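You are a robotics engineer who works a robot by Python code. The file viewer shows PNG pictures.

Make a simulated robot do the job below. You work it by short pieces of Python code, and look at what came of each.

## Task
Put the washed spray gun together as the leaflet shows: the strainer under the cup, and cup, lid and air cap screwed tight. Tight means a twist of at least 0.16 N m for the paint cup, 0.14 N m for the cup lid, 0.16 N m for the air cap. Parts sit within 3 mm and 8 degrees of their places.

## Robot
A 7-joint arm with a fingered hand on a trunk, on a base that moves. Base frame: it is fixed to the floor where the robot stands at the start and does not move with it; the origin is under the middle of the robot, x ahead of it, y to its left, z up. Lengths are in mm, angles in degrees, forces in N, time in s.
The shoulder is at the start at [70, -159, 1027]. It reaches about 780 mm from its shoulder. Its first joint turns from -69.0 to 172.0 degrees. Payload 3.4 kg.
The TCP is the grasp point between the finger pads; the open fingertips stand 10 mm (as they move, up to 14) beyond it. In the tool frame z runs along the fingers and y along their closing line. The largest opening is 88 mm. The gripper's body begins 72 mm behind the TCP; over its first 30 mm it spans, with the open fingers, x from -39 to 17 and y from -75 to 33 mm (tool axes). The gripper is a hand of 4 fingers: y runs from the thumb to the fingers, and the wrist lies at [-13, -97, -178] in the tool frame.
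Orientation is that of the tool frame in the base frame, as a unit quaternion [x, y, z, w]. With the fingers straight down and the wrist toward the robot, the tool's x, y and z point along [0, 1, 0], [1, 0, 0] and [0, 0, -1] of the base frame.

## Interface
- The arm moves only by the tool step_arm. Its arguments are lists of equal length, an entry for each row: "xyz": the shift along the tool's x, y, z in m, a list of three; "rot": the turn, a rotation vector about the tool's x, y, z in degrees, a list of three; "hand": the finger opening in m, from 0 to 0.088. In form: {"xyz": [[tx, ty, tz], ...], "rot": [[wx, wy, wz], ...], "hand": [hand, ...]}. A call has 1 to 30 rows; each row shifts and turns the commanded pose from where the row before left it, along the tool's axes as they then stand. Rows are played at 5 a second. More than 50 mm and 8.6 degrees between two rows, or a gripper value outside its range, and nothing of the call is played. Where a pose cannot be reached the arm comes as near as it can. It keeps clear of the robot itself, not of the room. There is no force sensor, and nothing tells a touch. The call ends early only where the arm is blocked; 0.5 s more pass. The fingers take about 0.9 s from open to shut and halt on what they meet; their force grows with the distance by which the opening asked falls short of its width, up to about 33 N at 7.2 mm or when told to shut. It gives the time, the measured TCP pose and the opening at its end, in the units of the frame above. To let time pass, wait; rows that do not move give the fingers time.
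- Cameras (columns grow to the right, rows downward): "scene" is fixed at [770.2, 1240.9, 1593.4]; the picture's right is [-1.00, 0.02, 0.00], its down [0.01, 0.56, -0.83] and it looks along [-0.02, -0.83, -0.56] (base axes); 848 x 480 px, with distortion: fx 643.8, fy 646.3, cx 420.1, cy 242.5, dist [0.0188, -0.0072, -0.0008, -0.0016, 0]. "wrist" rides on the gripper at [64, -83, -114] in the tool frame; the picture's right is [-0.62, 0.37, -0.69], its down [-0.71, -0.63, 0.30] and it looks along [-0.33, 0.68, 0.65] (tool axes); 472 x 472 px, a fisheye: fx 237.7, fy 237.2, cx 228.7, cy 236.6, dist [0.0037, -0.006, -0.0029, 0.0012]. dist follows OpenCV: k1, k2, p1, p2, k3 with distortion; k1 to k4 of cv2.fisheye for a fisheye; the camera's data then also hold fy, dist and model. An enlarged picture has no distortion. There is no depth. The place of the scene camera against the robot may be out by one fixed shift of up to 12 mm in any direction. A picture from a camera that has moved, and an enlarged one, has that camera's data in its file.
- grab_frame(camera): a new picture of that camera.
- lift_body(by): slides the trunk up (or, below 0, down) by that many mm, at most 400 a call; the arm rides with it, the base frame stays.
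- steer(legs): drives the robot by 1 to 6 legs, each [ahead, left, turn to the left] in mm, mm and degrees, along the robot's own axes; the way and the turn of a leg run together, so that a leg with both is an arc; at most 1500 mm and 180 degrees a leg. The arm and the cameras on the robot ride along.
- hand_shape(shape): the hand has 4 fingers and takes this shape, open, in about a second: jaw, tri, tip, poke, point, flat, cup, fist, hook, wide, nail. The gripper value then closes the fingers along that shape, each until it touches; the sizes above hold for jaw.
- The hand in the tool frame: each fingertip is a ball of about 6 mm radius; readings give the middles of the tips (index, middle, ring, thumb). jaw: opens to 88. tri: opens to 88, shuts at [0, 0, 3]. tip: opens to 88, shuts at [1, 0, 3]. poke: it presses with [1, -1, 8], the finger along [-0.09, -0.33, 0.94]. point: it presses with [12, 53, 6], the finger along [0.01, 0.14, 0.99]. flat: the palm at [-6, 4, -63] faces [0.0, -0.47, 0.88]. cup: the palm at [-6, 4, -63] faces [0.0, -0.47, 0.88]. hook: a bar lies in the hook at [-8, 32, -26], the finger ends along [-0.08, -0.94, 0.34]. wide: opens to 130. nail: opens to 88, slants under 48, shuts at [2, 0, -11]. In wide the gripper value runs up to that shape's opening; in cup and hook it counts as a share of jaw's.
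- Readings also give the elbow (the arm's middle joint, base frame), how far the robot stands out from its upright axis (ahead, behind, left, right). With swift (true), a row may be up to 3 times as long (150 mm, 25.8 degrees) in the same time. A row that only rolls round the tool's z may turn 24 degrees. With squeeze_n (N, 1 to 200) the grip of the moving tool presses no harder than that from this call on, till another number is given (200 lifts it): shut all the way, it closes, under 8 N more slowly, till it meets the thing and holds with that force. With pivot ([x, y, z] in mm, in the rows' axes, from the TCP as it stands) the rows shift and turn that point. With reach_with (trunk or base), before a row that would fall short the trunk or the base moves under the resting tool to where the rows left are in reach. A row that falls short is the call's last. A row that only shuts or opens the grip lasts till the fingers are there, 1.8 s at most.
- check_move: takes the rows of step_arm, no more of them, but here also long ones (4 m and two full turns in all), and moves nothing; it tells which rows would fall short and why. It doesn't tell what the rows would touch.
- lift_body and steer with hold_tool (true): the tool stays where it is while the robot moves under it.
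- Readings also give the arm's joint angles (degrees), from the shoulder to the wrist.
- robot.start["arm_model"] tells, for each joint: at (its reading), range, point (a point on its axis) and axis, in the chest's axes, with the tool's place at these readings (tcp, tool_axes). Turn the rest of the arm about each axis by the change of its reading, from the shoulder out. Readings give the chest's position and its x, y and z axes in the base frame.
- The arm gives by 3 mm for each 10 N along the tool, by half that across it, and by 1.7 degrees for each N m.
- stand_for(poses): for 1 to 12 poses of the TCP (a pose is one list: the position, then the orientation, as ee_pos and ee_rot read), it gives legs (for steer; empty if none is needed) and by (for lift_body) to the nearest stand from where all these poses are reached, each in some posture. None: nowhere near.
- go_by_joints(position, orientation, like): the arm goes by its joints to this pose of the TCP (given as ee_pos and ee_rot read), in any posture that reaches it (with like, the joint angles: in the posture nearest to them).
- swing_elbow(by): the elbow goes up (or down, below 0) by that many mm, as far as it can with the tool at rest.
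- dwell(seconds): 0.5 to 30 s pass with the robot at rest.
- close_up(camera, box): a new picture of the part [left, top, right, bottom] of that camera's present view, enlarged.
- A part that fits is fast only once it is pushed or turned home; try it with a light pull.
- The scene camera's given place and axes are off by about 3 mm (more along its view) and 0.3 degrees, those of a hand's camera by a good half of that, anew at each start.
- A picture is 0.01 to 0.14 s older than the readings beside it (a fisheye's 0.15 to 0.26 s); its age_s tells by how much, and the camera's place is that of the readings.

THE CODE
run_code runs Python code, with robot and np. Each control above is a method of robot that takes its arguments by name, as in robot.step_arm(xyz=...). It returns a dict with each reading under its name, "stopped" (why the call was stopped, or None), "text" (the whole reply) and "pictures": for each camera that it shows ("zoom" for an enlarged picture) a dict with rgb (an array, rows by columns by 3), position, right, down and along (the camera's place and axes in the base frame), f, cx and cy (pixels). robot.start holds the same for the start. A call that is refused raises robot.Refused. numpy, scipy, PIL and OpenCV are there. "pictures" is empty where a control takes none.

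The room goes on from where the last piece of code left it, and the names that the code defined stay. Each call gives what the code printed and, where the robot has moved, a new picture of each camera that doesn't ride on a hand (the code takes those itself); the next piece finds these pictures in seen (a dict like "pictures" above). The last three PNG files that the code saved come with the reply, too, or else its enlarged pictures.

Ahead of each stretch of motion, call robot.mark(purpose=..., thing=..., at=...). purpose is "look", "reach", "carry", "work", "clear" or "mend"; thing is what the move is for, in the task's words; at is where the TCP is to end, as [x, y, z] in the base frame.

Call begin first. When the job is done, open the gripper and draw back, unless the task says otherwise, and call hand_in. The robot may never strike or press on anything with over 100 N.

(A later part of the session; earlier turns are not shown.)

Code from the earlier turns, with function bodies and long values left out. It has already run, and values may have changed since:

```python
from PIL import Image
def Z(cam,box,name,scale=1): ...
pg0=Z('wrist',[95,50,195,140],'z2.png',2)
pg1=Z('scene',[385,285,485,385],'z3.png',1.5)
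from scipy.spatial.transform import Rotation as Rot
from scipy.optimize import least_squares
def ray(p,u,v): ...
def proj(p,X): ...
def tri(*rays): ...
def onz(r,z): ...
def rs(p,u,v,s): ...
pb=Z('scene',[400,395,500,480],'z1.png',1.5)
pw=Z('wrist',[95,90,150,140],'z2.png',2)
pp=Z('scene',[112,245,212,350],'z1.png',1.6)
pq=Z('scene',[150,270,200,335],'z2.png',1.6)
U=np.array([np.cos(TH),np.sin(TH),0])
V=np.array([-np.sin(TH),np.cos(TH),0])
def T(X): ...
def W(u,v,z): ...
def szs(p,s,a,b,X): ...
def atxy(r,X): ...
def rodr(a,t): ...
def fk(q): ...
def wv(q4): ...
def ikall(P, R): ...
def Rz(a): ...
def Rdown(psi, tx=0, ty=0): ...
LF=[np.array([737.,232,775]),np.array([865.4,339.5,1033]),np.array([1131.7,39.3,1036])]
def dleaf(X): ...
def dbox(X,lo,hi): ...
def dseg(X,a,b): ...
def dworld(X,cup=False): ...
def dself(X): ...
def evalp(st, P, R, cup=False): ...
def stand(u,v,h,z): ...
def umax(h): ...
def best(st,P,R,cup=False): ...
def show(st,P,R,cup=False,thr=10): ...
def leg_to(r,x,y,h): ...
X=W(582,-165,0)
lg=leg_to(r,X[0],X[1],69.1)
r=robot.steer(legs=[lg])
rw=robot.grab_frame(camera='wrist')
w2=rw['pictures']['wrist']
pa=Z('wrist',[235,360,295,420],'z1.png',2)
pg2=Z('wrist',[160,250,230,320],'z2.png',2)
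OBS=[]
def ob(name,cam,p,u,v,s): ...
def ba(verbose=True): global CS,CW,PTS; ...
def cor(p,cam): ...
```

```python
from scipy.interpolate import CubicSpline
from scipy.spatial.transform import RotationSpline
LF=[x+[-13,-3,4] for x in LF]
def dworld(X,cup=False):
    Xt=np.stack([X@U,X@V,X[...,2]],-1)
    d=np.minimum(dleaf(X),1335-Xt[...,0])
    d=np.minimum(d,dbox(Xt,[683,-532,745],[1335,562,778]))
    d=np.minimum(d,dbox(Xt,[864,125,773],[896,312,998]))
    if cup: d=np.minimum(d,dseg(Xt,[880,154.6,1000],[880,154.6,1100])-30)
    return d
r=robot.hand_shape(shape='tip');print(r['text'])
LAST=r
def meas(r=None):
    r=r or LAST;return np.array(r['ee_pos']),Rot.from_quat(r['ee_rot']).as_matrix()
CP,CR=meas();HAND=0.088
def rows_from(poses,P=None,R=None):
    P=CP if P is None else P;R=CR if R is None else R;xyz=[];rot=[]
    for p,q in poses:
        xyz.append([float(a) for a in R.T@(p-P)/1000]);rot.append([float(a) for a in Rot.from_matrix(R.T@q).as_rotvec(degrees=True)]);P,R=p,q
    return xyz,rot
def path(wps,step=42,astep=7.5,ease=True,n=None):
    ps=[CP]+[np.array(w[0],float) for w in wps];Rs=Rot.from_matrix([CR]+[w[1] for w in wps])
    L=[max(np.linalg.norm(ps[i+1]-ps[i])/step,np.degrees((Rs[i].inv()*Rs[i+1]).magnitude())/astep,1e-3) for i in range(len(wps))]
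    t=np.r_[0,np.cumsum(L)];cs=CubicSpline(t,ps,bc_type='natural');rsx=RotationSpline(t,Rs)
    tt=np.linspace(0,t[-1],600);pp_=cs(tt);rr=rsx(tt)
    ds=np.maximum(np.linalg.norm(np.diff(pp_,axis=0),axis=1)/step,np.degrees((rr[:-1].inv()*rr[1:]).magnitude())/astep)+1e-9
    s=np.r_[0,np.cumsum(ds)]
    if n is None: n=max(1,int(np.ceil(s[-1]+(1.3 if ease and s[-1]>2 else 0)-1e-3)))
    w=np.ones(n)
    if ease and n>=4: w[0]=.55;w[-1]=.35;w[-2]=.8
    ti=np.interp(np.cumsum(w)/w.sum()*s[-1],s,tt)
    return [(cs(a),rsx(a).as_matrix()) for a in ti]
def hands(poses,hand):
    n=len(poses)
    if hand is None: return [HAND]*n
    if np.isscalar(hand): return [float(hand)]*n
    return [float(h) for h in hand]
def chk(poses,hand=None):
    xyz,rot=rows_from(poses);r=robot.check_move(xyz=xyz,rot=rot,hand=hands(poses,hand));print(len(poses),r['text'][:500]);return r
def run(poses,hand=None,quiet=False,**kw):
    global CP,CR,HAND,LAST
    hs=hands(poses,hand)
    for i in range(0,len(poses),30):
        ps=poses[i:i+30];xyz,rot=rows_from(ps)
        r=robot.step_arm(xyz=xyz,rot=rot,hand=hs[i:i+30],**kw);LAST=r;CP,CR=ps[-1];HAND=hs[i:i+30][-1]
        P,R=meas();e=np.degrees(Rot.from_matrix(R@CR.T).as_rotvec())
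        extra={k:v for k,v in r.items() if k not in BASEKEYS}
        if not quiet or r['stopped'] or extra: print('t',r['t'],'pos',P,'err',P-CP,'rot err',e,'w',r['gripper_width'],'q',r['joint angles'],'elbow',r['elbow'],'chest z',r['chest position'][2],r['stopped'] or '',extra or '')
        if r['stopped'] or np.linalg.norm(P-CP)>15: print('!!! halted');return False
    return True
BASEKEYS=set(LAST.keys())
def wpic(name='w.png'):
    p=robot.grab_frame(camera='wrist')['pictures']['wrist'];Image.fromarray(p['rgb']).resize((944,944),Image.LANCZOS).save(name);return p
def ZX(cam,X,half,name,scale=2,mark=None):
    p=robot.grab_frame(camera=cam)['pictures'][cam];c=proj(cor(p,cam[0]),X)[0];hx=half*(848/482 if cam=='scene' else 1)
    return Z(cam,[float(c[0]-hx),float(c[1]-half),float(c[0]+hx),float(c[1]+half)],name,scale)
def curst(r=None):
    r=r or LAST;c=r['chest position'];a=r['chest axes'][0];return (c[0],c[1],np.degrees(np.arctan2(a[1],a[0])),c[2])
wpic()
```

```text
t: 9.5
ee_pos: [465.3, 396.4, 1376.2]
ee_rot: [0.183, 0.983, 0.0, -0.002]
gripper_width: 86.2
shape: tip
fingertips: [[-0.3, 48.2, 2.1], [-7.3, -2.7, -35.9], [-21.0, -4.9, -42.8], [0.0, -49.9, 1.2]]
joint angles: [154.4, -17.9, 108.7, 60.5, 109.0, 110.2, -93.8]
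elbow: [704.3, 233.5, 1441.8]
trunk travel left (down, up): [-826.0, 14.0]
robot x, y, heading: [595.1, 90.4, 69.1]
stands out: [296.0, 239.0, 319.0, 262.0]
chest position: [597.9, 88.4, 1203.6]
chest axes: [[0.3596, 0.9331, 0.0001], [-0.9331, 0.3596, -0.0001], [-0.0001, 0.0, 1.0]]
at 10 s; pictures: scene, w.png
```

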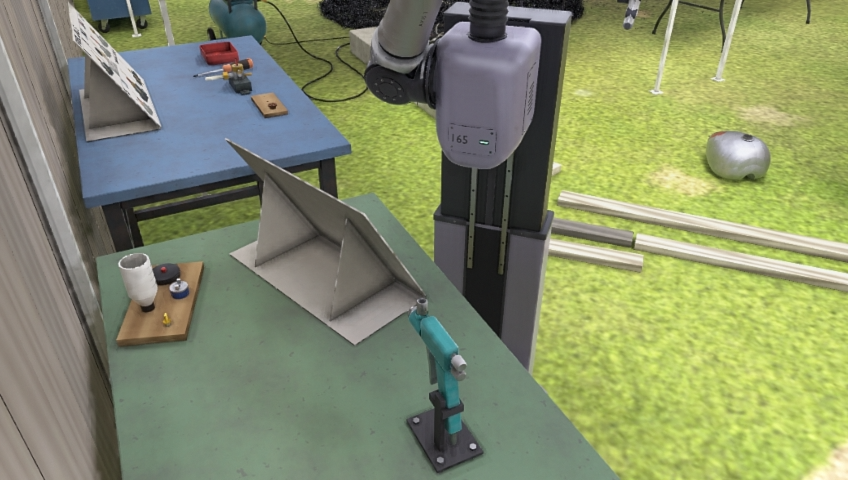

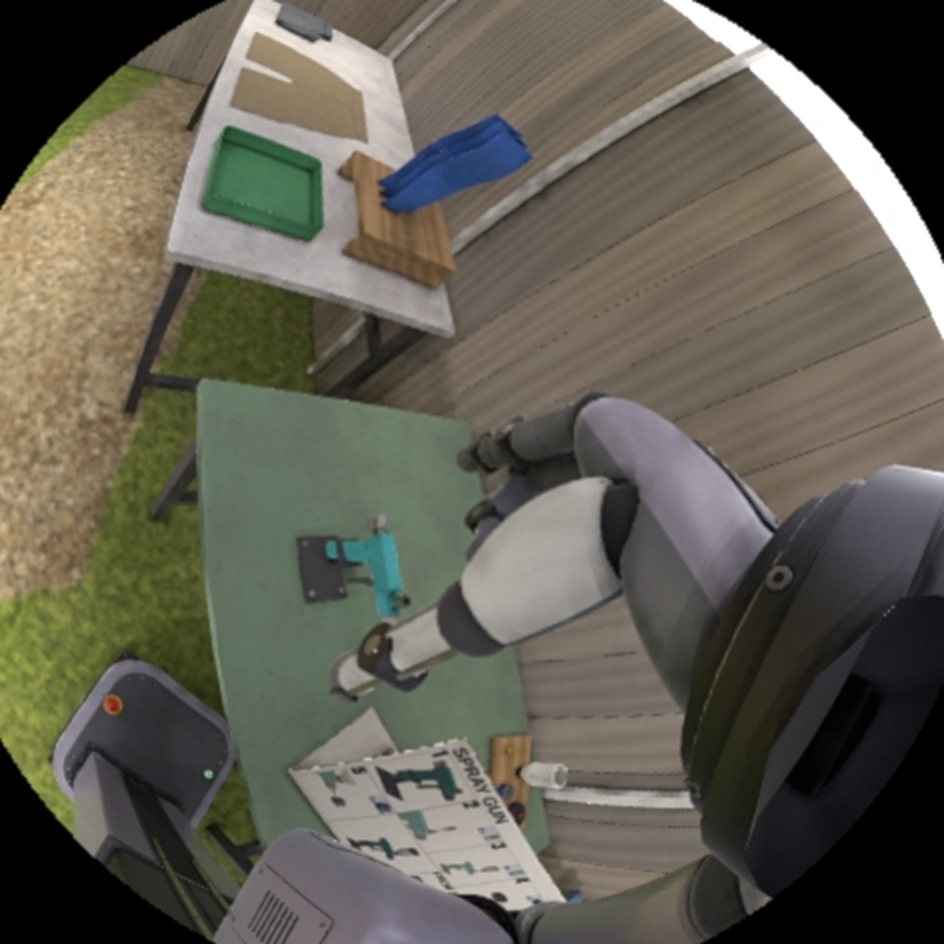

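```python
RS=Rdown(5,0,-20);GS=np.array([1203.3,316.9,816.3])
pre=GS-55*RS[:,2]
ps=path([([720,500,1340],Rdown(52)),([1000,470,1170],Rdown(25,0,-8)),([1150,385,980],Rdown(9,0,-17)),(pre,RS)],step=46)
st=curst()
for p,q in ps[::3]+ps[-1:]:
    print(p.round());show(st,p,q)
chk(ps);
```

```text
[ 487.  407. 1375.]
  br 0 sw [35. 45.] best 40 21 [ 154.  -14.  104.   65.  -68. -108.   86.]
  br 1 sw [35. 45.] best 40 21 [154. -14. 104.  65. 112. 108. -94.]
[ 606.  464. 1365.]
  br 0 sw [20. 60.] best 40 45 [ 153.    3.   88.   78.  -66. -100.   82.]
  br 1 sw [20. 60.] best 40 45 [153.   3.  88.  78. 114. 100. -98.]
[ 730.  502. 1337.]
  br 0 sw [25. 70.] best 50 55 [149.  17.  78.  86. -72. -97.  80.]
  br 1 sw [25. 70.] best 50 55 [ 149.   17.   78.   86.  108.   97. -100.]
[ 850.  506. 1281.]
  br 0 sw [30. 80.] best 55 65 [148.  29.  64.  95. -78. -92.  81.]
  br 1 sw [30. 80.] best 55 65 [148.  29.  64.  95. 102.  92. -99.]
[ 957.  484. 1207.]
  br 0 sw [20. 85.] best 60 71 [146.  41.  52. 103. -88. -90.  85.]
  br 1 sw [20. 85.] best 60 71 [146.  41.  52. 103.  92.  90. -95.]
  br 2 sw [55. 85.] best 75 40 [ -48.  133. -109.  103.  -98. -102.   84.]
  br 3 sw [55. 85.] best 75 40 [ -48.  133. -109.  103.   82.  102.  -96.]
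[1050.  448. 1120.]
  br 0 sw [-25.  95.] best 60 79 [144.  49.  38. 105. -98. -86.  88.]
  br 1 sw [-20.  95.] best 60 79 [144.  49.  38. 105.  82.  86. -92.]
  br 2 sw [60. 80.] best 70 53 [ -46.  126. -129.  105. -104.  -93.   87.]
  br 3 sw [60. 80.] best 70 53 [ -46.  126. -129.  105.   76.   93.  -93.]
[1126.  403. 1021.]
  br 0 sw [-30. 110.] best 55 100 [ 136.   53.   26.  100. -106.  -78.   92.]
  br 1 sw [-25. 110.] best 55 100 [136.  53.  26. 100.  74.  78. -88.]
  br 2 sw [65. 70.] best 70 28 [ -56.  117. -134.  100. -115.  -89.   89.]
  br 3 sw [65. 70.] best 70 28 [ -56.  117. -134.  100.   65.   89.  -91.]
[1183.  355.  911.]
  br 0 sw [-75. 105.] best 5 137 [124.  25. -11.  91. -84. -39. 102.]
  br 1 sw [-55. 105.] best 5 137 [124.  25. -11.  91.  96.  39. -78.]
[1202.  336.  868.]
  br 0 sw [-95.  95.] best 0 129 [115.  26. -12.  84. -84. -35. 104.]
  br 1 sw [-60.  95.] best 0 129 [115.  26. -12.  84.  96.  35. -76.]
24 every row is in reach
fingertips at the last pose, as now bent (base frame): [[1251.0, 340.0, 869.0], [1200.0, 342.0, 907.0], [1198.0, 331.0, 919.0], [1154.0, 332.0, 870.0]]
at 10 s; pictures: scene
```

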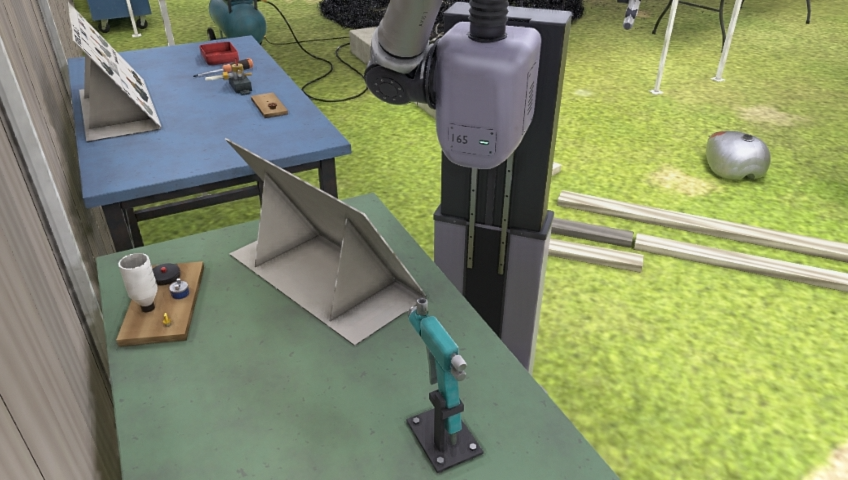

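```python
robot.mark(purpose='reach',thing='strainer',at=[float(x) for x in GS])
run(ps,np.maximum(np.linspace(0.088,0.0,len(ps)),0.026));print(LAST['fingertips'])
w3=wpic()
pa=ZX('wrist',[1203,317,835],45,'z1.png',2)
pq2=ZX('scene',[1203,317,840],40,'z2.png',1.5)
```

```text
t 15.5 pos [1203.3  337.3  870.5] err [1.64 1.66 2.52] rot err [ 0.04 -0.06 -0.22] w 26.6 q [102.8, 63.0, 40.1, 84.3, 58.6, 70.5, -86.3] elbow [1046.1, 144.0, 1216.1] chest z 1204.9  {"joints allow a turn about the tool's z of": [70.0, -60.0]}
[[0.2, 18.1, 2.6], [-7.0, -3.0, -40.0], [-20.6, -5.7, -46.0], [0.8, -20.3, 2.7]]
at 16 s; pictures: scene, w.png, z1.png, z2.png
```

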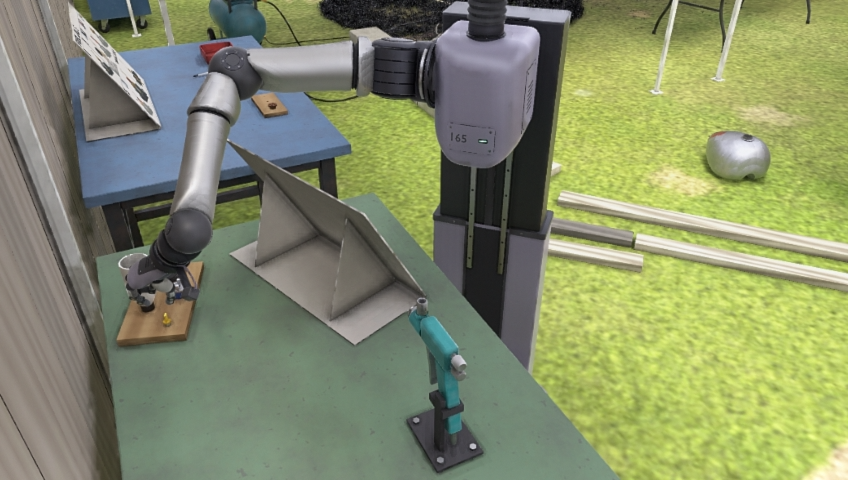

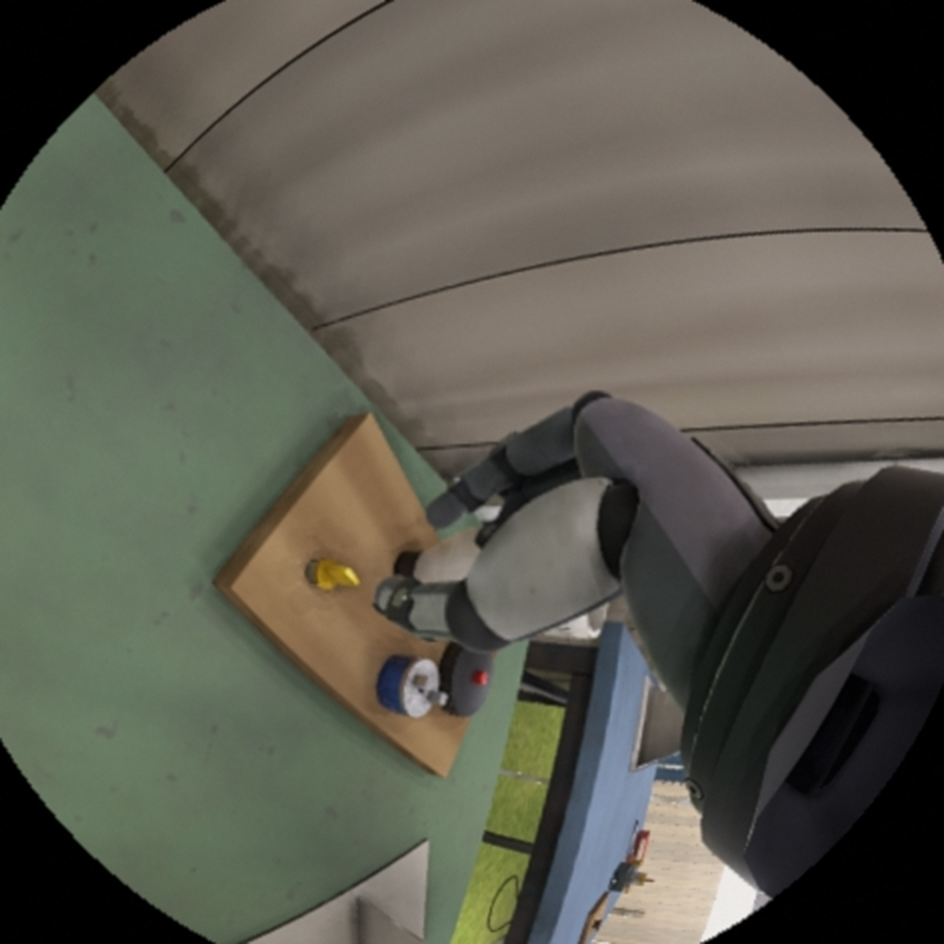

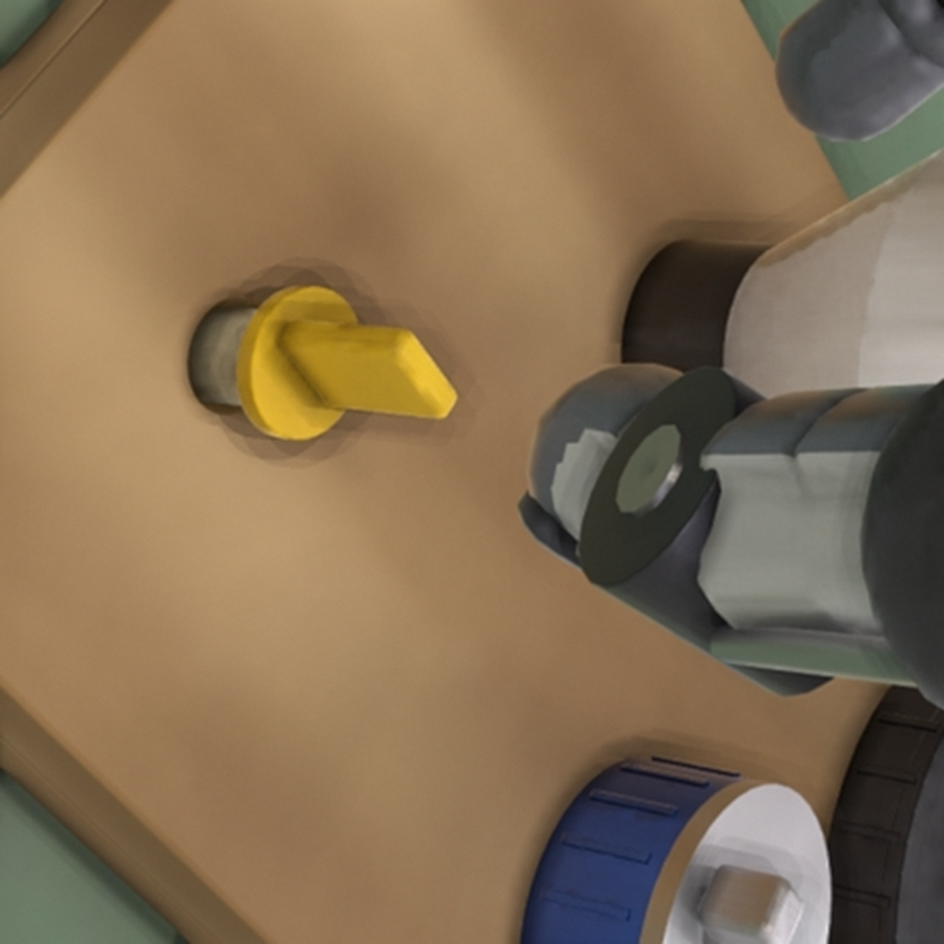

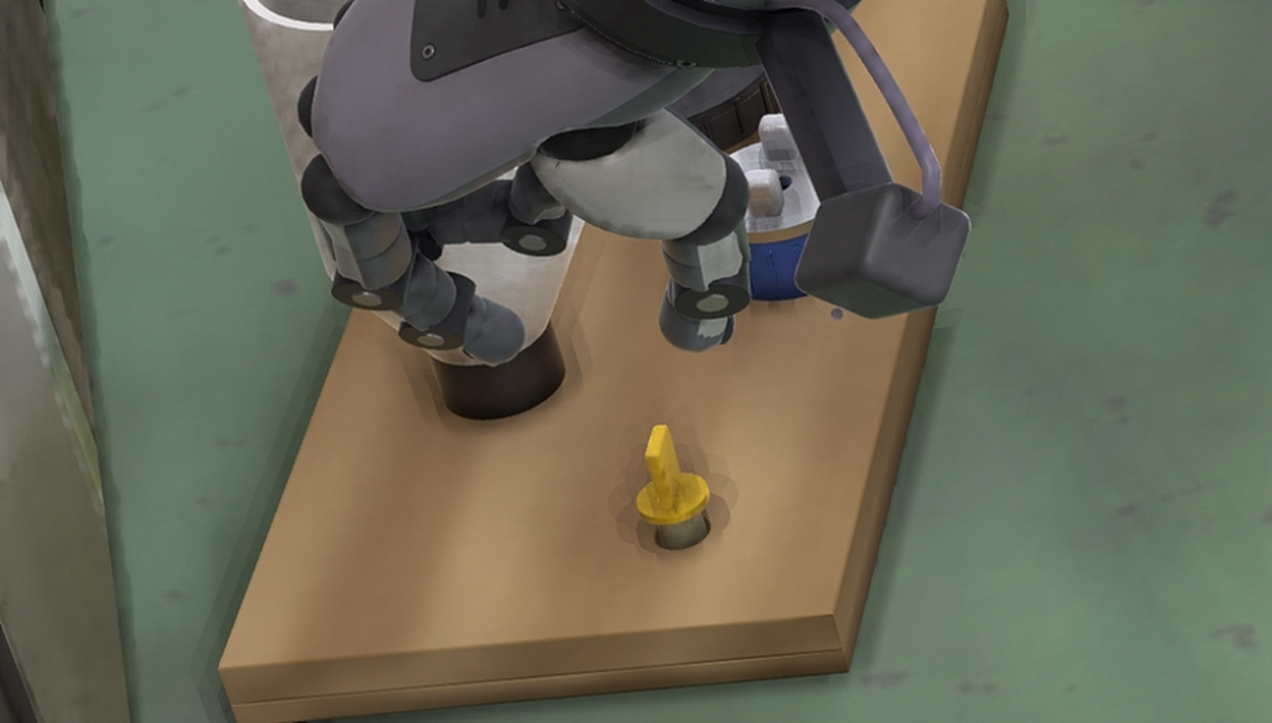

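```python
KNOWN={}
def ba(verbose=True,only=None):
    names=sorted({o[0] for o in OBS});names=[n for n in names if sum(o[0]==n for o in OBS)>1]
    obs=[o for o in OBS if o[0] in names]
    X0=np.array([tri(*[ray(o[2],o[3],o[4]) for o in obs if o[0]==n])[0] for n in names])
    kf=lambda p:tuple(np.round(p['position'],1))
    keys=[]
    for o in obs:
        if o[1]=='w' and kf(o[2]) not in keys: keys.append(kf(o[2]))
    rays=[ray(o[2],o[3],o[4]) for o in obs]
    def res(x):
        cs,cw=x[:6],x[6:12];pe=x[12:12+6*len(keys)].reshape(-1,6);X=x[12+6*len(keys):].reshape(-1,3);out=[]
        for o,(oo,d) in zip(obs,rays):
            p=o[2];C=np.stack([p['right'],p['down'],p['along']],1);c=cs if o[1]=='s' else cw
            o2=oo+C@c[:3];rv=C@np.radians(c[3:])
            if o[1]=='w':
                e=pe[keys.index(kf(p))];o2=o2+e[:3];rv=rv+np.radians(e[3:])
            d2=d+np.cross(rv,d);v=X[names.index(o[0])]-o2;L=np.linalg.norm(v)
            out.append(np.cross(v,d2)/np.hypot(0.15 if o[0] not in KNOWN else .5,L*1.2/p['f']/1.5))
        for n,(Xk,key) in KNOWN.items():
            e=pe[keys.index(key)];out.append((X[names.index(n)]-Xk-e[:3]-np.cross(np.radians(e[3:]),Xk-key))/.4)
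        return np.concatenate(out+[cs[:3]/7,cs[3:]/.3,cw[:3]/1.8,cw[3:]/.2,(pe[:,:3]/.7).ravel(),(pe[:,3:]/.08).ravel()])
    s=least_squares(res,np.concatenate([np.zeros(12+6*len(keys)),X0.ravel()]))
    global CS,CW,PTS,PE
    CS,CW=s.x[:6],s.x[6:12];PTS=dict(zip(names,s.x[12+6*len(keys):].reshape(-1,3)));PE=s.x[12:12+6*len(keys)].reshape(-1,6)
    if verbose:
        print('cost',s.cost,'CS',CS,'CW',CW);print('pe',PE[-3:])
        for n in names:
            if only is None or n in only: print(n,PTS[n],T(PTS[n]),[round(float(np.linalg.norm(s.fun[3*i:3*i+3])),1) for i,o in enumerate(obs) if o[0]==n],(PTS[n]-KNOWN[n][0]) if n in KNOWN else '')
ob('tab','w',pa,429,371,2);ob('collar','w',pa,303,363,2);ob('collar','s',pq,583,601,1.6)
P,R=meas();ft=np.array(LAST['fingertips']);key=tuple(np.round(pa['position'],1))
KNOWN['i1']=(P+R@ft[0],key);KNOWN['t1']=(P+R@ft[3],key)
ob('i1','w',pa,838,77,2);ob('i1','s',pq2,494,335,1.5);ob('t1','w',pa,612,447,2);ob('t1','s',pq2,690,320,1.5)
ba()
z=PTS['tab'][2];c=cor(pa,'w');a=onz(rs(c,407,336,2),z);b=onz(rs(c,451,405,2),z);print(a,b,np.degrees(np.arctan2(*(b-a)[[1,0]])))
pa2=ZX('wrist',PTS['cap'],40,'z1.png',2)
pa3=ZX('wrist',PTS['c1']/2+PTS['c2']/2,65,'z2.png',2)
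```

```text
cost 13.934006325962661 CS [10.62 -2.8  -5.45  0.26  0.07  0.2 ] CW [-0.28  3.56 -3.8  -0.13  0.09  0.02]
pe [[ 0.14 -0.02  0.12  0.01 -0.04 -0.01]
 [ 0.1  -0.02  0.02 -0.01 -0.03  0.  ]
 [-0.14  0.01 -0.2   0.01  0.03 -0.01]]
B1 [662.88 602.9  789.27] [853.69 272.23 789.27] [0.1, 0.2] 
B2 [713.88 625.91 789.15] [909.64 271.93 789.15] [0.1, 0.2] 
B3 [748.39 549.52 789.02] [909.22 188.1  789.02] [0.3, 0.3, 0.3] 
c1 [1289.17  351.66  794.47] [1318.55 -216.91  794.47] [0.0, 0.0] 
c2 [1169.78  340.22  795.05] [1205.23 -177.61  795.05] [0.2, 0.3] 
cap [1210.12  220.62  813.53] [1192.13 -303.16  813.53] [0.1, 0.4] 
collar [1207.35  314.01  805.08] [1228.48 -217.09  805.08] [0.1, 0.1] 
cup [1260.54  263.1   906.33] [1255.65 -285.52  906.33] [0.1, 0.2] 
i1 [1221.02  338.    867.51] [1250.9  -200.97  867.51] [1.6, 0.8] [-0.38 -0.12 -0.5 ]
inlet [737.83 504.9  995.9 ] [881.05 151.93 995.9 ] [0.2, 0.2, 0.2] 
plug [1257.43  161.9   814.55] [1210.69 -376.24  814.55] [0.0, 0.0] 
t1 [1183.31  335.64  867.54] [1215.63 -187.42  867.54] [1.3, 1.7] [ 0.22  0.2  -0.13]
tab [1207.97  313.61  819.75] [1228.88 -217.71  819.75] [1.4, 0.2, 1.1] 
[1208.56  317.68  819.75] [1208.87  308.67  819.75] -88.05659573033424
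at 16 s; pictures: z1.png, z2.png
```

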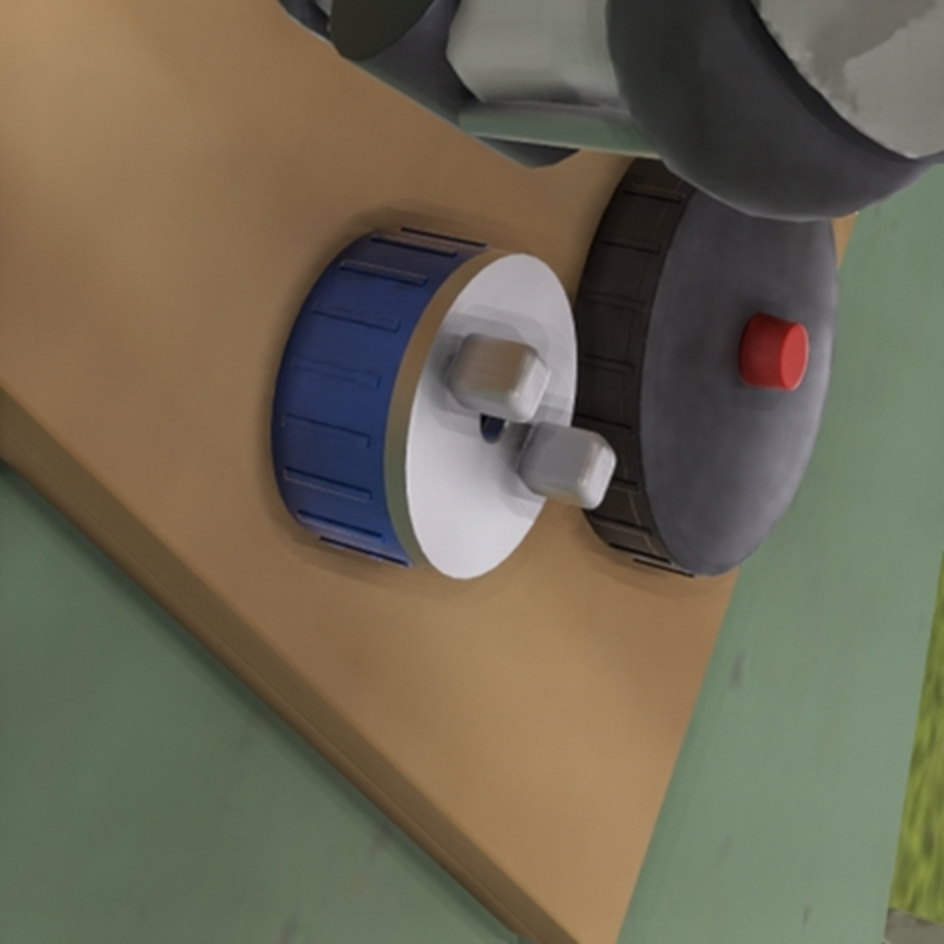

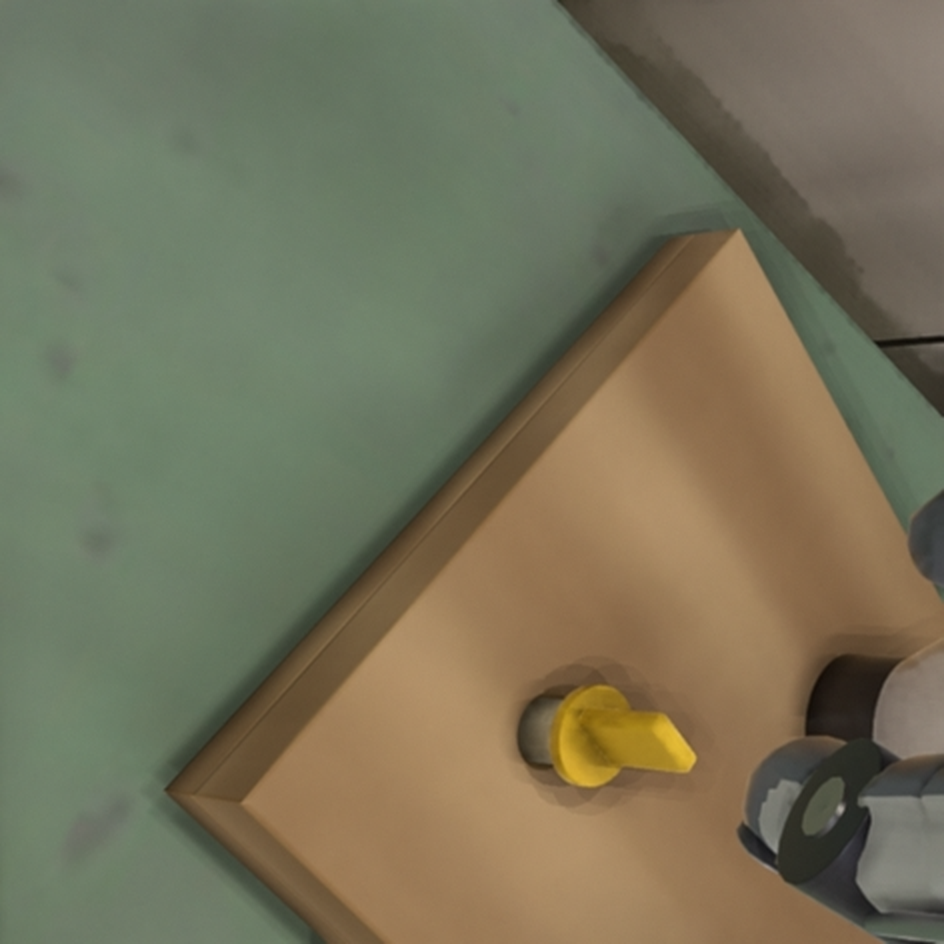

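```python
ob('cap','w',pa2,493,424,2);ob('plug','w',pa2,795,355,2);ob('c1','w',pa3,739,229,2);ob('c2','w',pa3,243,803,2)
ba()
P,R=meas();OFF=P+PE[-1][:3]-CP;print('off',OFF)
RS=Rdown(3.5,0,-20)
tabc=np.r_[(PTS['tab'][:2]+PTS['collar'][:2])/2,PTS['collar'][2]+9]
GS=tabc-RS@[0.7,-0.5,3];print(GS)
robot.mark(purpose='reach',thing='strainer',at=[float(x) for x in GS])
ps=path([(GS-OFF-18*RS[:,2],RS),(GS-OFF,RS)],step=14)
run(ps,np.linspace(0.026,0.016,len(ps)));print(LAST['fingertips'])
pa=ZX('wrist',tabc,40,'z1.png',2)
pq2=ZX('scene',tabc,25,'z2.png',1.5)
```

```text
cost 17.23364606227812 CS [ 9.33 -3.07 -6.03  0.23  0.15  0.28] CW [-0.42  3.51 -3.65 -0.12  0.1  -0.01]
pe [[ 0.15 -0.04  0.13  0.01 -0.04 -0.02]
 [ 0.07 -0.05 -0.01 -0.01 -0.03 -0.  ]
 [-0.13  0.05 -0.18  0.01  0.03  0.  ]]
B1 [663.26 603.17 788.48] [854.14 272.32 788.48] [0.1, 0.2] 
B2 [714.34 626.15 788.41] [910.15 271.95 788.41] [0.1, 0.3] 
B3 [748.76 549.7  788.36] [909.63 188.11 788.36] [0.3, 0.3, 0.3] 
c1 [1288.97  352.09  795.24] [1318.54 -216.44  795.24] [0.3, 0.5, 0.4] 
c2 [1170.2   339.84  794.96] [1205.46 -178.14  794.96] [0.6, 0.9, 0.6] 
cap [1209.49  220.81  813.86] [1191.63 -302.72  813.86] [1.1, 0.8, 1.2] 
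collar [1207.08  314.48  805.58] [1228.44 -216.55  805.58] [0.2, 0.2] 
cup [1260.19  263.33  906.72] [1255.43 -285.16  906.72] [0.1, 0.2] 
i1 [1221.04  338.04  867.55] [1250.93 -200.93  867.55] [1.7, 0.8] [-0.36 -0.07 -0.46]
inlet [738.05 505.06 995.52] [881.31 151.98 995.52] [0.2, 0.2, 0.2] 
plug [1257.32  162.25  814.76] [1210.74 -375.88  814.76] [0.9, 0.2, 0.6] 
t1 [1183.33  335.69  867.57] [1215.67 -187.38  867.57] [1.5, 1.8] [ 0.25  0.25 -0.1 ]
tab [1207.79  313.94  820.09] [1228.85 -217.33  820.09] [1.2, 0.4, 1.0] 
off [1.51 1.71 2.34]
[1207.91  314.61  817.64]
t 17.3 pos [1207.1  314.3  818.5] err [0.7 1.4 3.2] rot err [-0.05  0.17  0.26] w 16.0 q [94.8, 60.9, 38.3, 79.9, 57.7, 63.4, -80.9] elbow [1047.7, 152.6, 1197.2] chest z 1204.9  {"joints allow a turn about the tool's z of": [60.0, -60.0]}
[[-0.1, 13.8, 3.4], [-7.1, -2.5, -38.7], [-20.6, -5.7, -46.0], [0.4, -15.3, 3.1]]
at 17 s; pictures: scene, z1.png, z2.png
```

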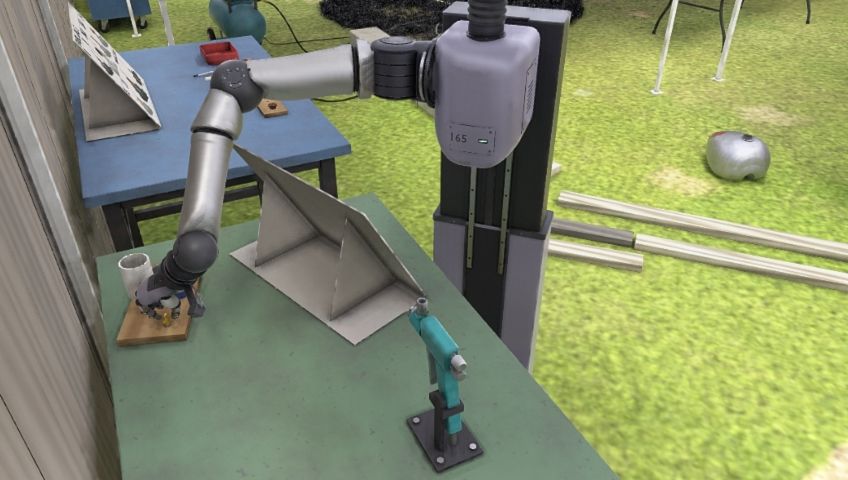

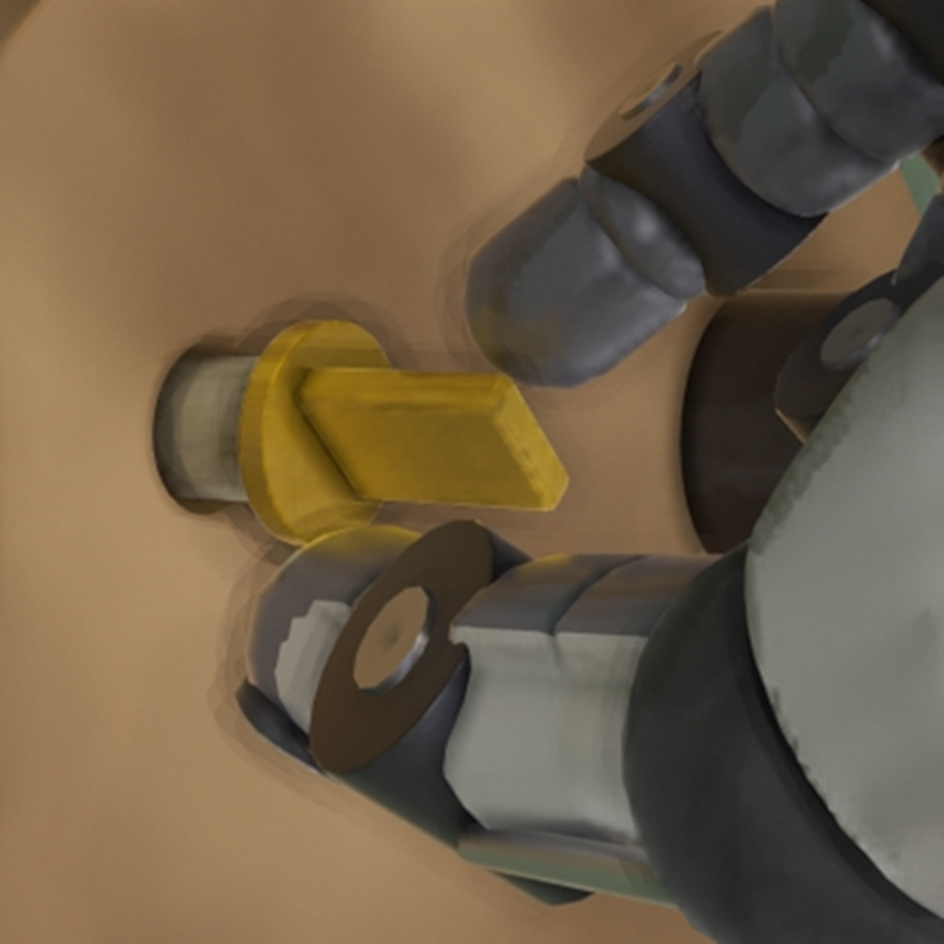

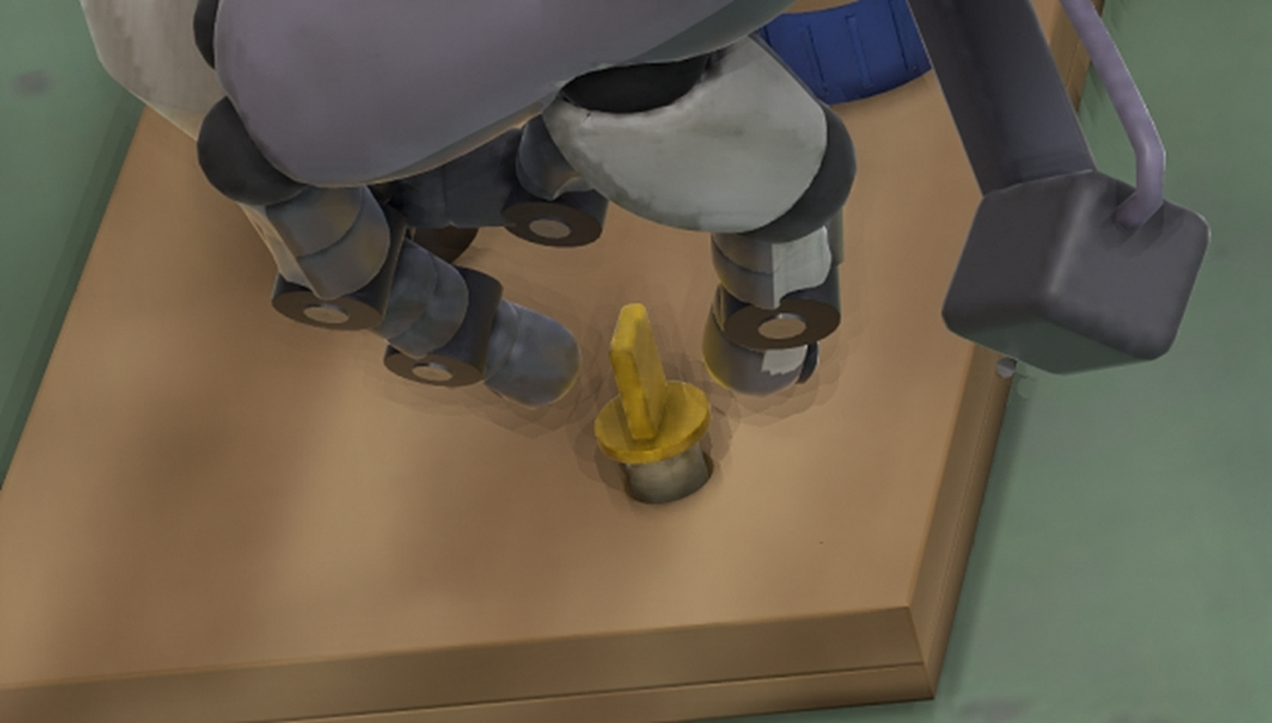

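```python
def t2(pw_,uw,ps_,us,sw=2,ss=1.5): return tri(rs(cor(pw_,'w'),*uw,sw),rs(cor(ps_,'s'),*us,ss))
i=t2(pa,(552,300),pq2,(530,356));t=t2(pa,(355,633),pq2,(757,343));tb=t2(pa,(531,438),pq2,(628,325));co=t2(pa,(327,432),pq2,(652,417))
print(i,t,tb,co);print((i[0]+t[0])/2)
P,R=meas();ft=np.array(LAST['fingertips']);print(P+R@ft[0],P+R@ft[3],P+R@(ft[0]+ft[3])/2)
```

```text
(array([1220.78,  313.99,  814.  ]), [1.24, 1.24]) (array([1190.05,  317.08,  818.13]), [1.15, 1.15]) (array([1206.33,  316.  ,  820.6 ]), [1.15, 1.15]) (array([1206.44,  315.93,  805.44]), [0.97, 0.97])
[1205.42  315.53  816.06]
[1220.94  313.95  815.3 ] [1191.87  312.61  815.5 ] [1206.41  313.28  815.4 ]
at 17 s; pictures: none, as the robot has not moved
```

```python
run([(CP+[0.5,0.3,-1.3],CR)],0.012,squeeze_n=10)
run([(CP,CR)],0.0);print(LAST['fingertips'])
pa=ZX('wrist',tabc,40,'z1.png',2)
pq2=ZX('scene',tabc,25,'z2.png',1.5)
```

```text
t 18.1 pos [1209.8  315.5  817.4] err [2.9 2.3 3.4] rot err [-0.05  0.17  0.26] w 11.0 q [94.5, 60.7, 38.4, 79.4, 57.9, 63.1, -81.0] elbow [1044.9, 154.7, 1195.8] chest z 1204.9  {"joints allow a turn about the tool's z of": [60.0, -60.0]}
t 19.2 pos [1210.   315.3  817.5] err [3.1 2.1 3.5] rot err [-0.05  0.17  0.26] w 0.0 q [94.5, 60.7, 38.4, 79.4, 57.9, 63.1, -81.0] elbow [1044.9, 154.7, 1195.8] chest z 1204.9  {"joints allow a turn about the tool's z of": [60.0, -60.0]}
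[[3.5, 4.0, 4.0], [-6.9, -3.5, -41.3], [-21.1, -6.4, -48.3], [0.2, -6.2, 1.9]]
at 19 s; pictures: scene, z1.png, z2.png
```

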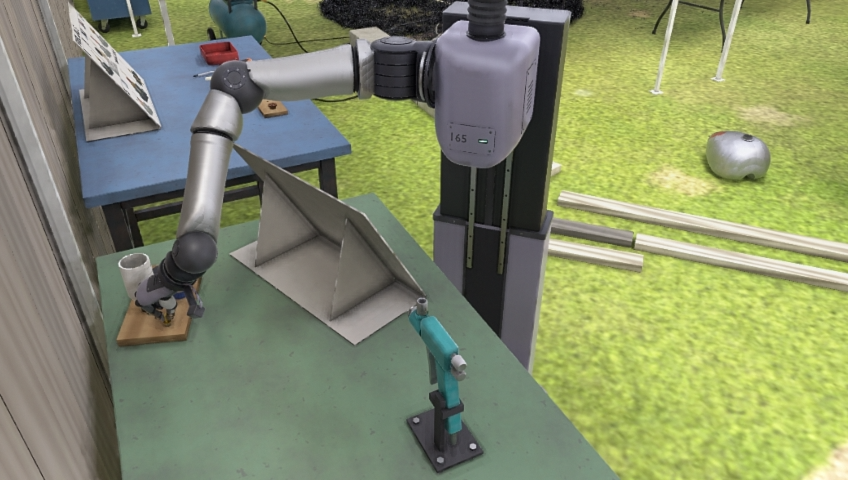

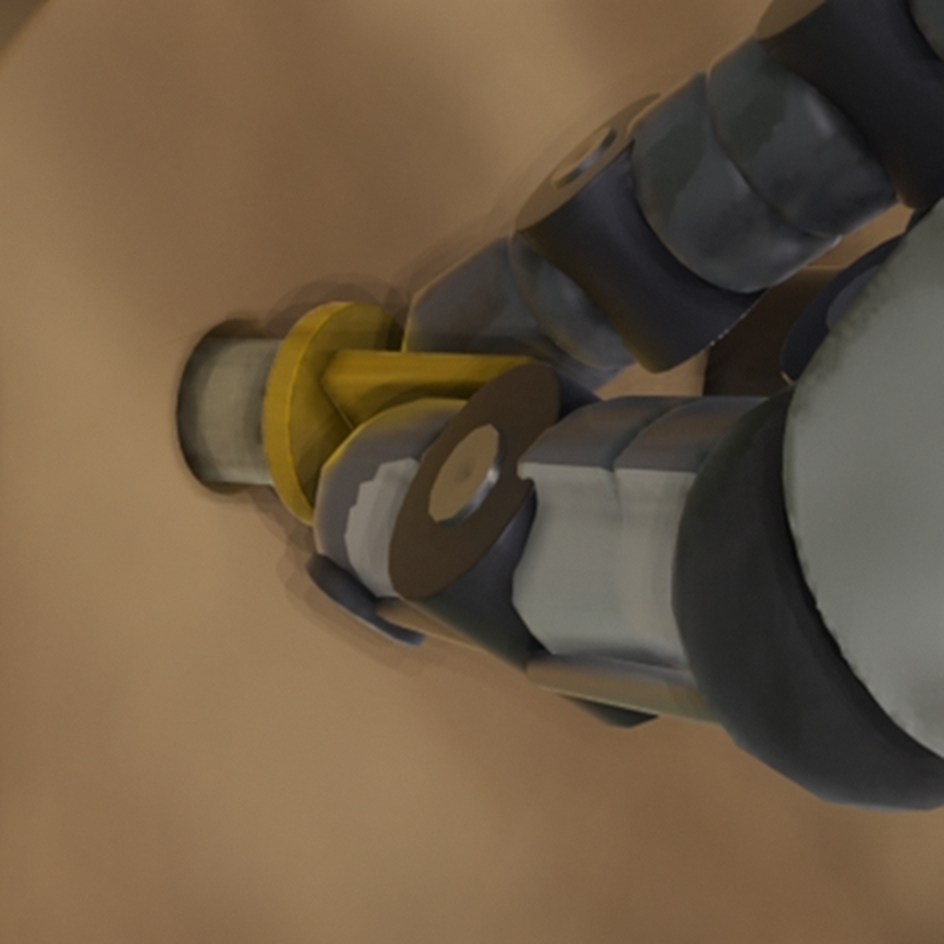

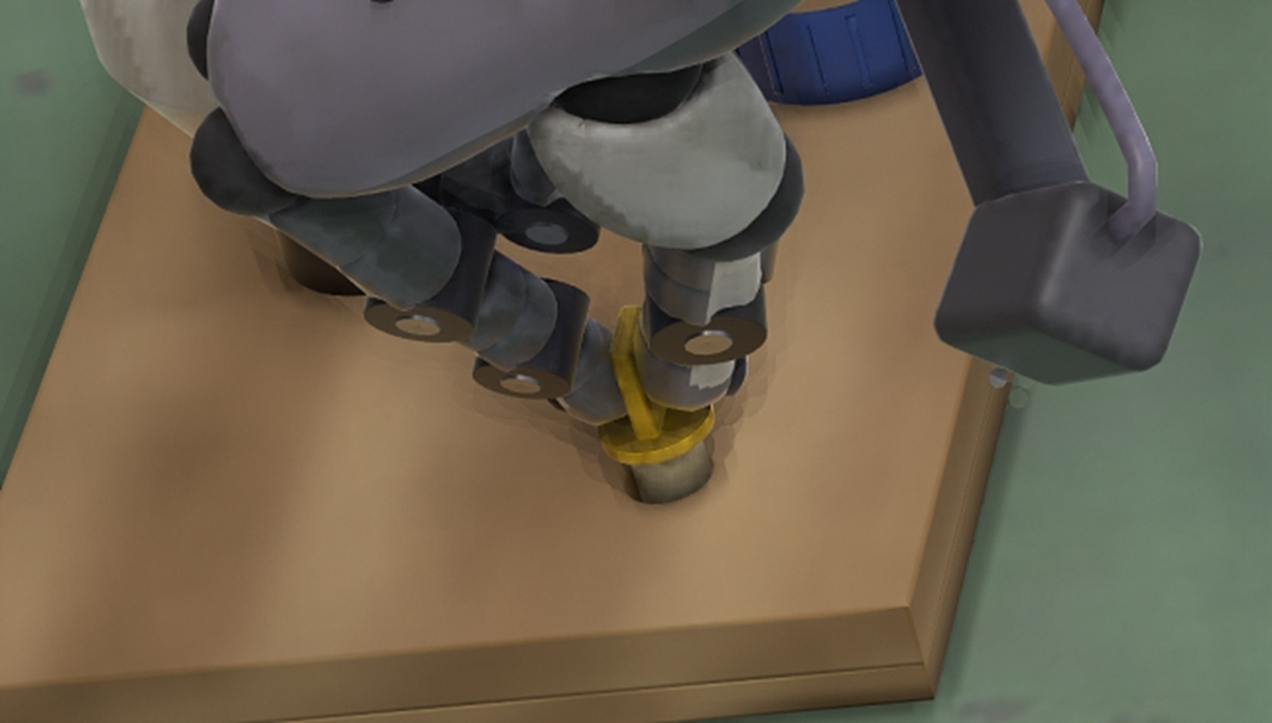

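```python
robot.mark(purpose='carry',thing='strainer',at=[738.,505.,1008.])
p0=CP.copy()
run([(p0+[0,0,z],CR) for z in (3,8,15,23,32,42,50)]);print(LAST['fingertips'])
P,R=meas()
pa=ZX('wrist',P+[0,0,-15],48,'z1.png',2)
pq2=ZX('scene',P+[0,0,-15],25,'z2.png',1.5)
```

```text
t 21.1 pos [1208.5  315.1  867.7] err [1.6 1.9 3.7] rot err [0.12 0.16 0.17] w 0.0 q [104.7, 66.2, 37.6, 86.5, 57.2, 70.0, -85.6] elbow [1050.0, 130.0, 1217.7] chest z 1204.9  {"joints allow a turn about the tool's z of": [70.0, -60.0]}
[[1.1, 3.7, 4.5], [-7.2, -1.8, -48.1], [-20.9, -3.4, -55.4], [-1.7, -6.1, 2.0]]
at 21 s; pictures: scene, z1.png, z2.png
```

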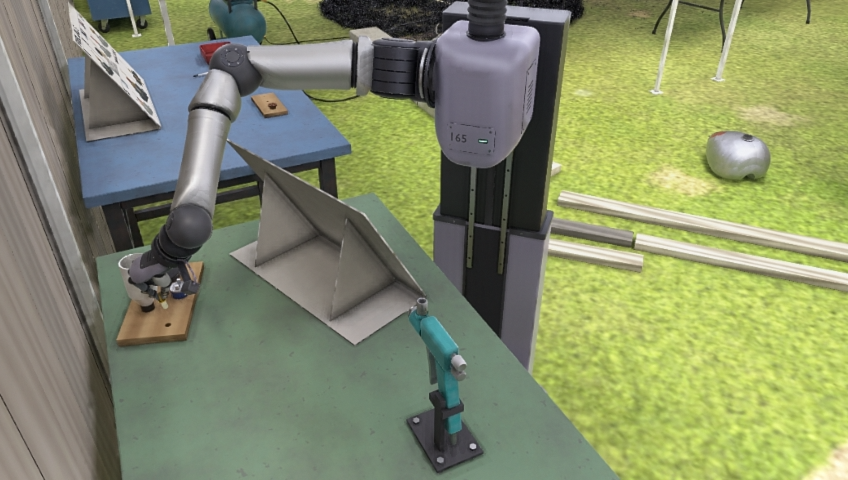

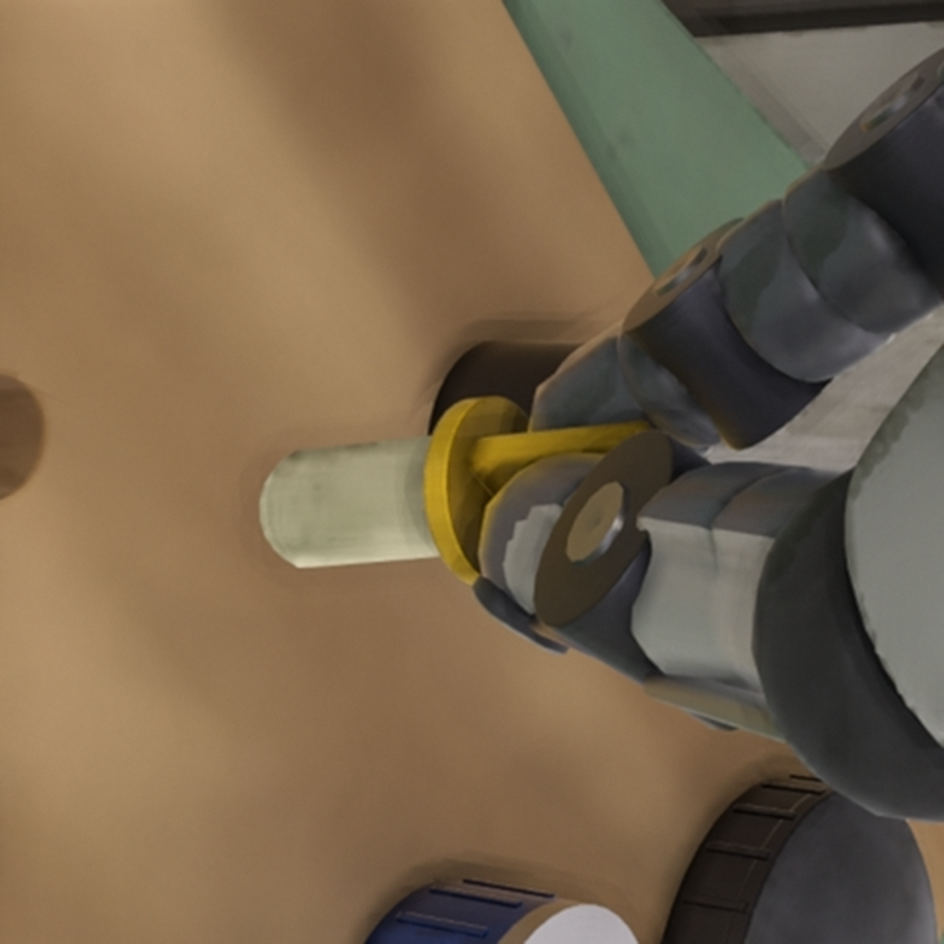

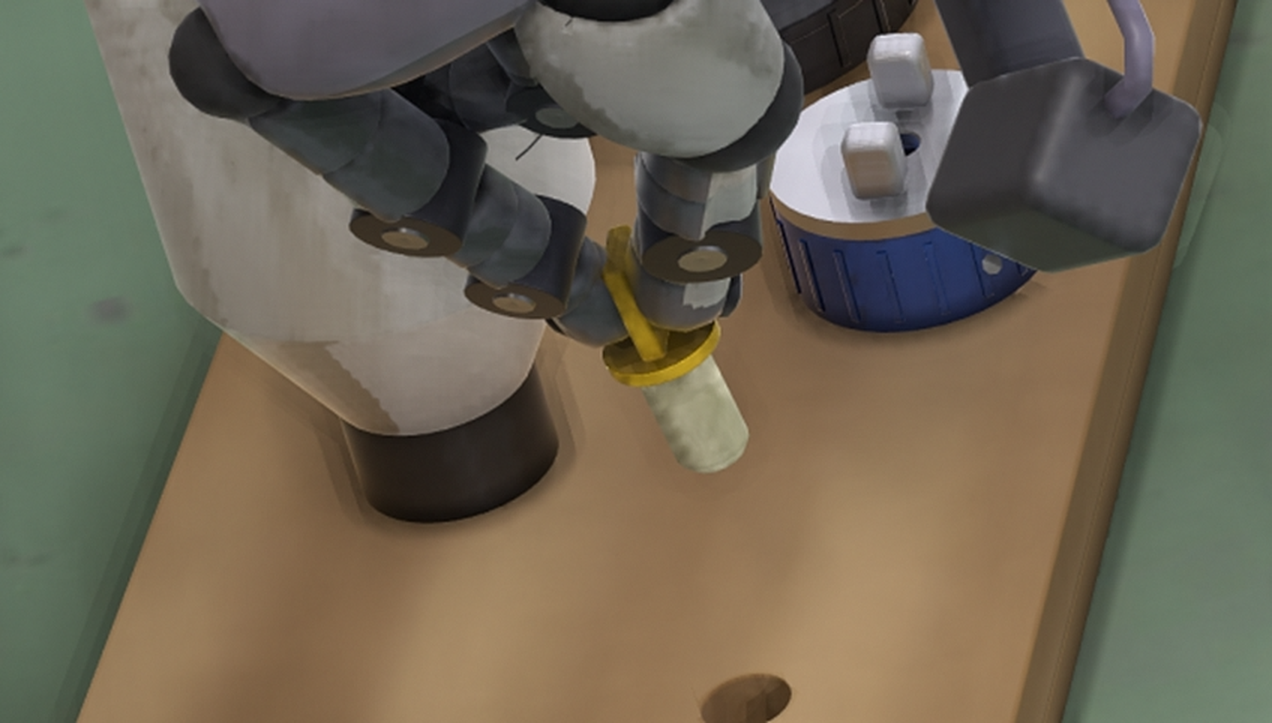

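```python
def axis_from(views):
    # views: (pic,cam,scale,(a1,a2),(b1,b2)) silhouette lines
    pl_=[]
    for p,cam,s,A,B in views:
        c=cor(p,cam);o=c['position']
        n1=np.cross(rs(c,*A[0],s)[1],rs(c,*A[1],s)[1]);n2=np.cross(rs(c,*B[0],s)[1],rs(c,*B[1],s)[1])
        n1/=np.linalg.norm(n1);n2/=np.linalg.norm(n2);n=n1+n2;n/=np.linalg.norm(n);pl_.append((o,n,n1))
    d=np.cross(pl_[0][1],pl_[1][1]);print('sin between planes',np.linalg.norm(d));d/=np.linalg.norm(d)
    if d[2]<0:d=-d
    return d,pl_
d,pl_=axis_from([(pa,'w',2,((300,450),(430,437)),((300,567),(438,556))),(pq2,'s',1.5,((644,390),(679,460)),((714,357),(748,428)))])
print(d,np.degrees(np.arccos(d[2])))
co=t2(pa,(492,488),pq2,(660,348));en=t2(pa,(295,508),pq2,(716,446));print(co,en,np.linalg.norm(co[0]-en[0]),(co[0]-en[0])/np.linalg.norm(co[0]-en[0]))
print('tool',R.T@d,R.T@(co[0]-P),R.T@(en[0]-P))
```

```text
sin between planes 0.3112529811292244
[0.12 0.05 0.99] 7.560357352228531
(array([1205.52,  313.7 ,  853.59]), [0.02, 0.02]) (array([1201.36,  314.75,  838.04]), [0.41, 0.41]) 16.13174691971776 [ 0.26 -0.07  0.96]
tool [-0.3   0.12 -0.95] [ 3.67 -3.03 13.69] [10.19 -7.07 27.88]
at 21 s; pictures: none, as the robot has not moved
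```

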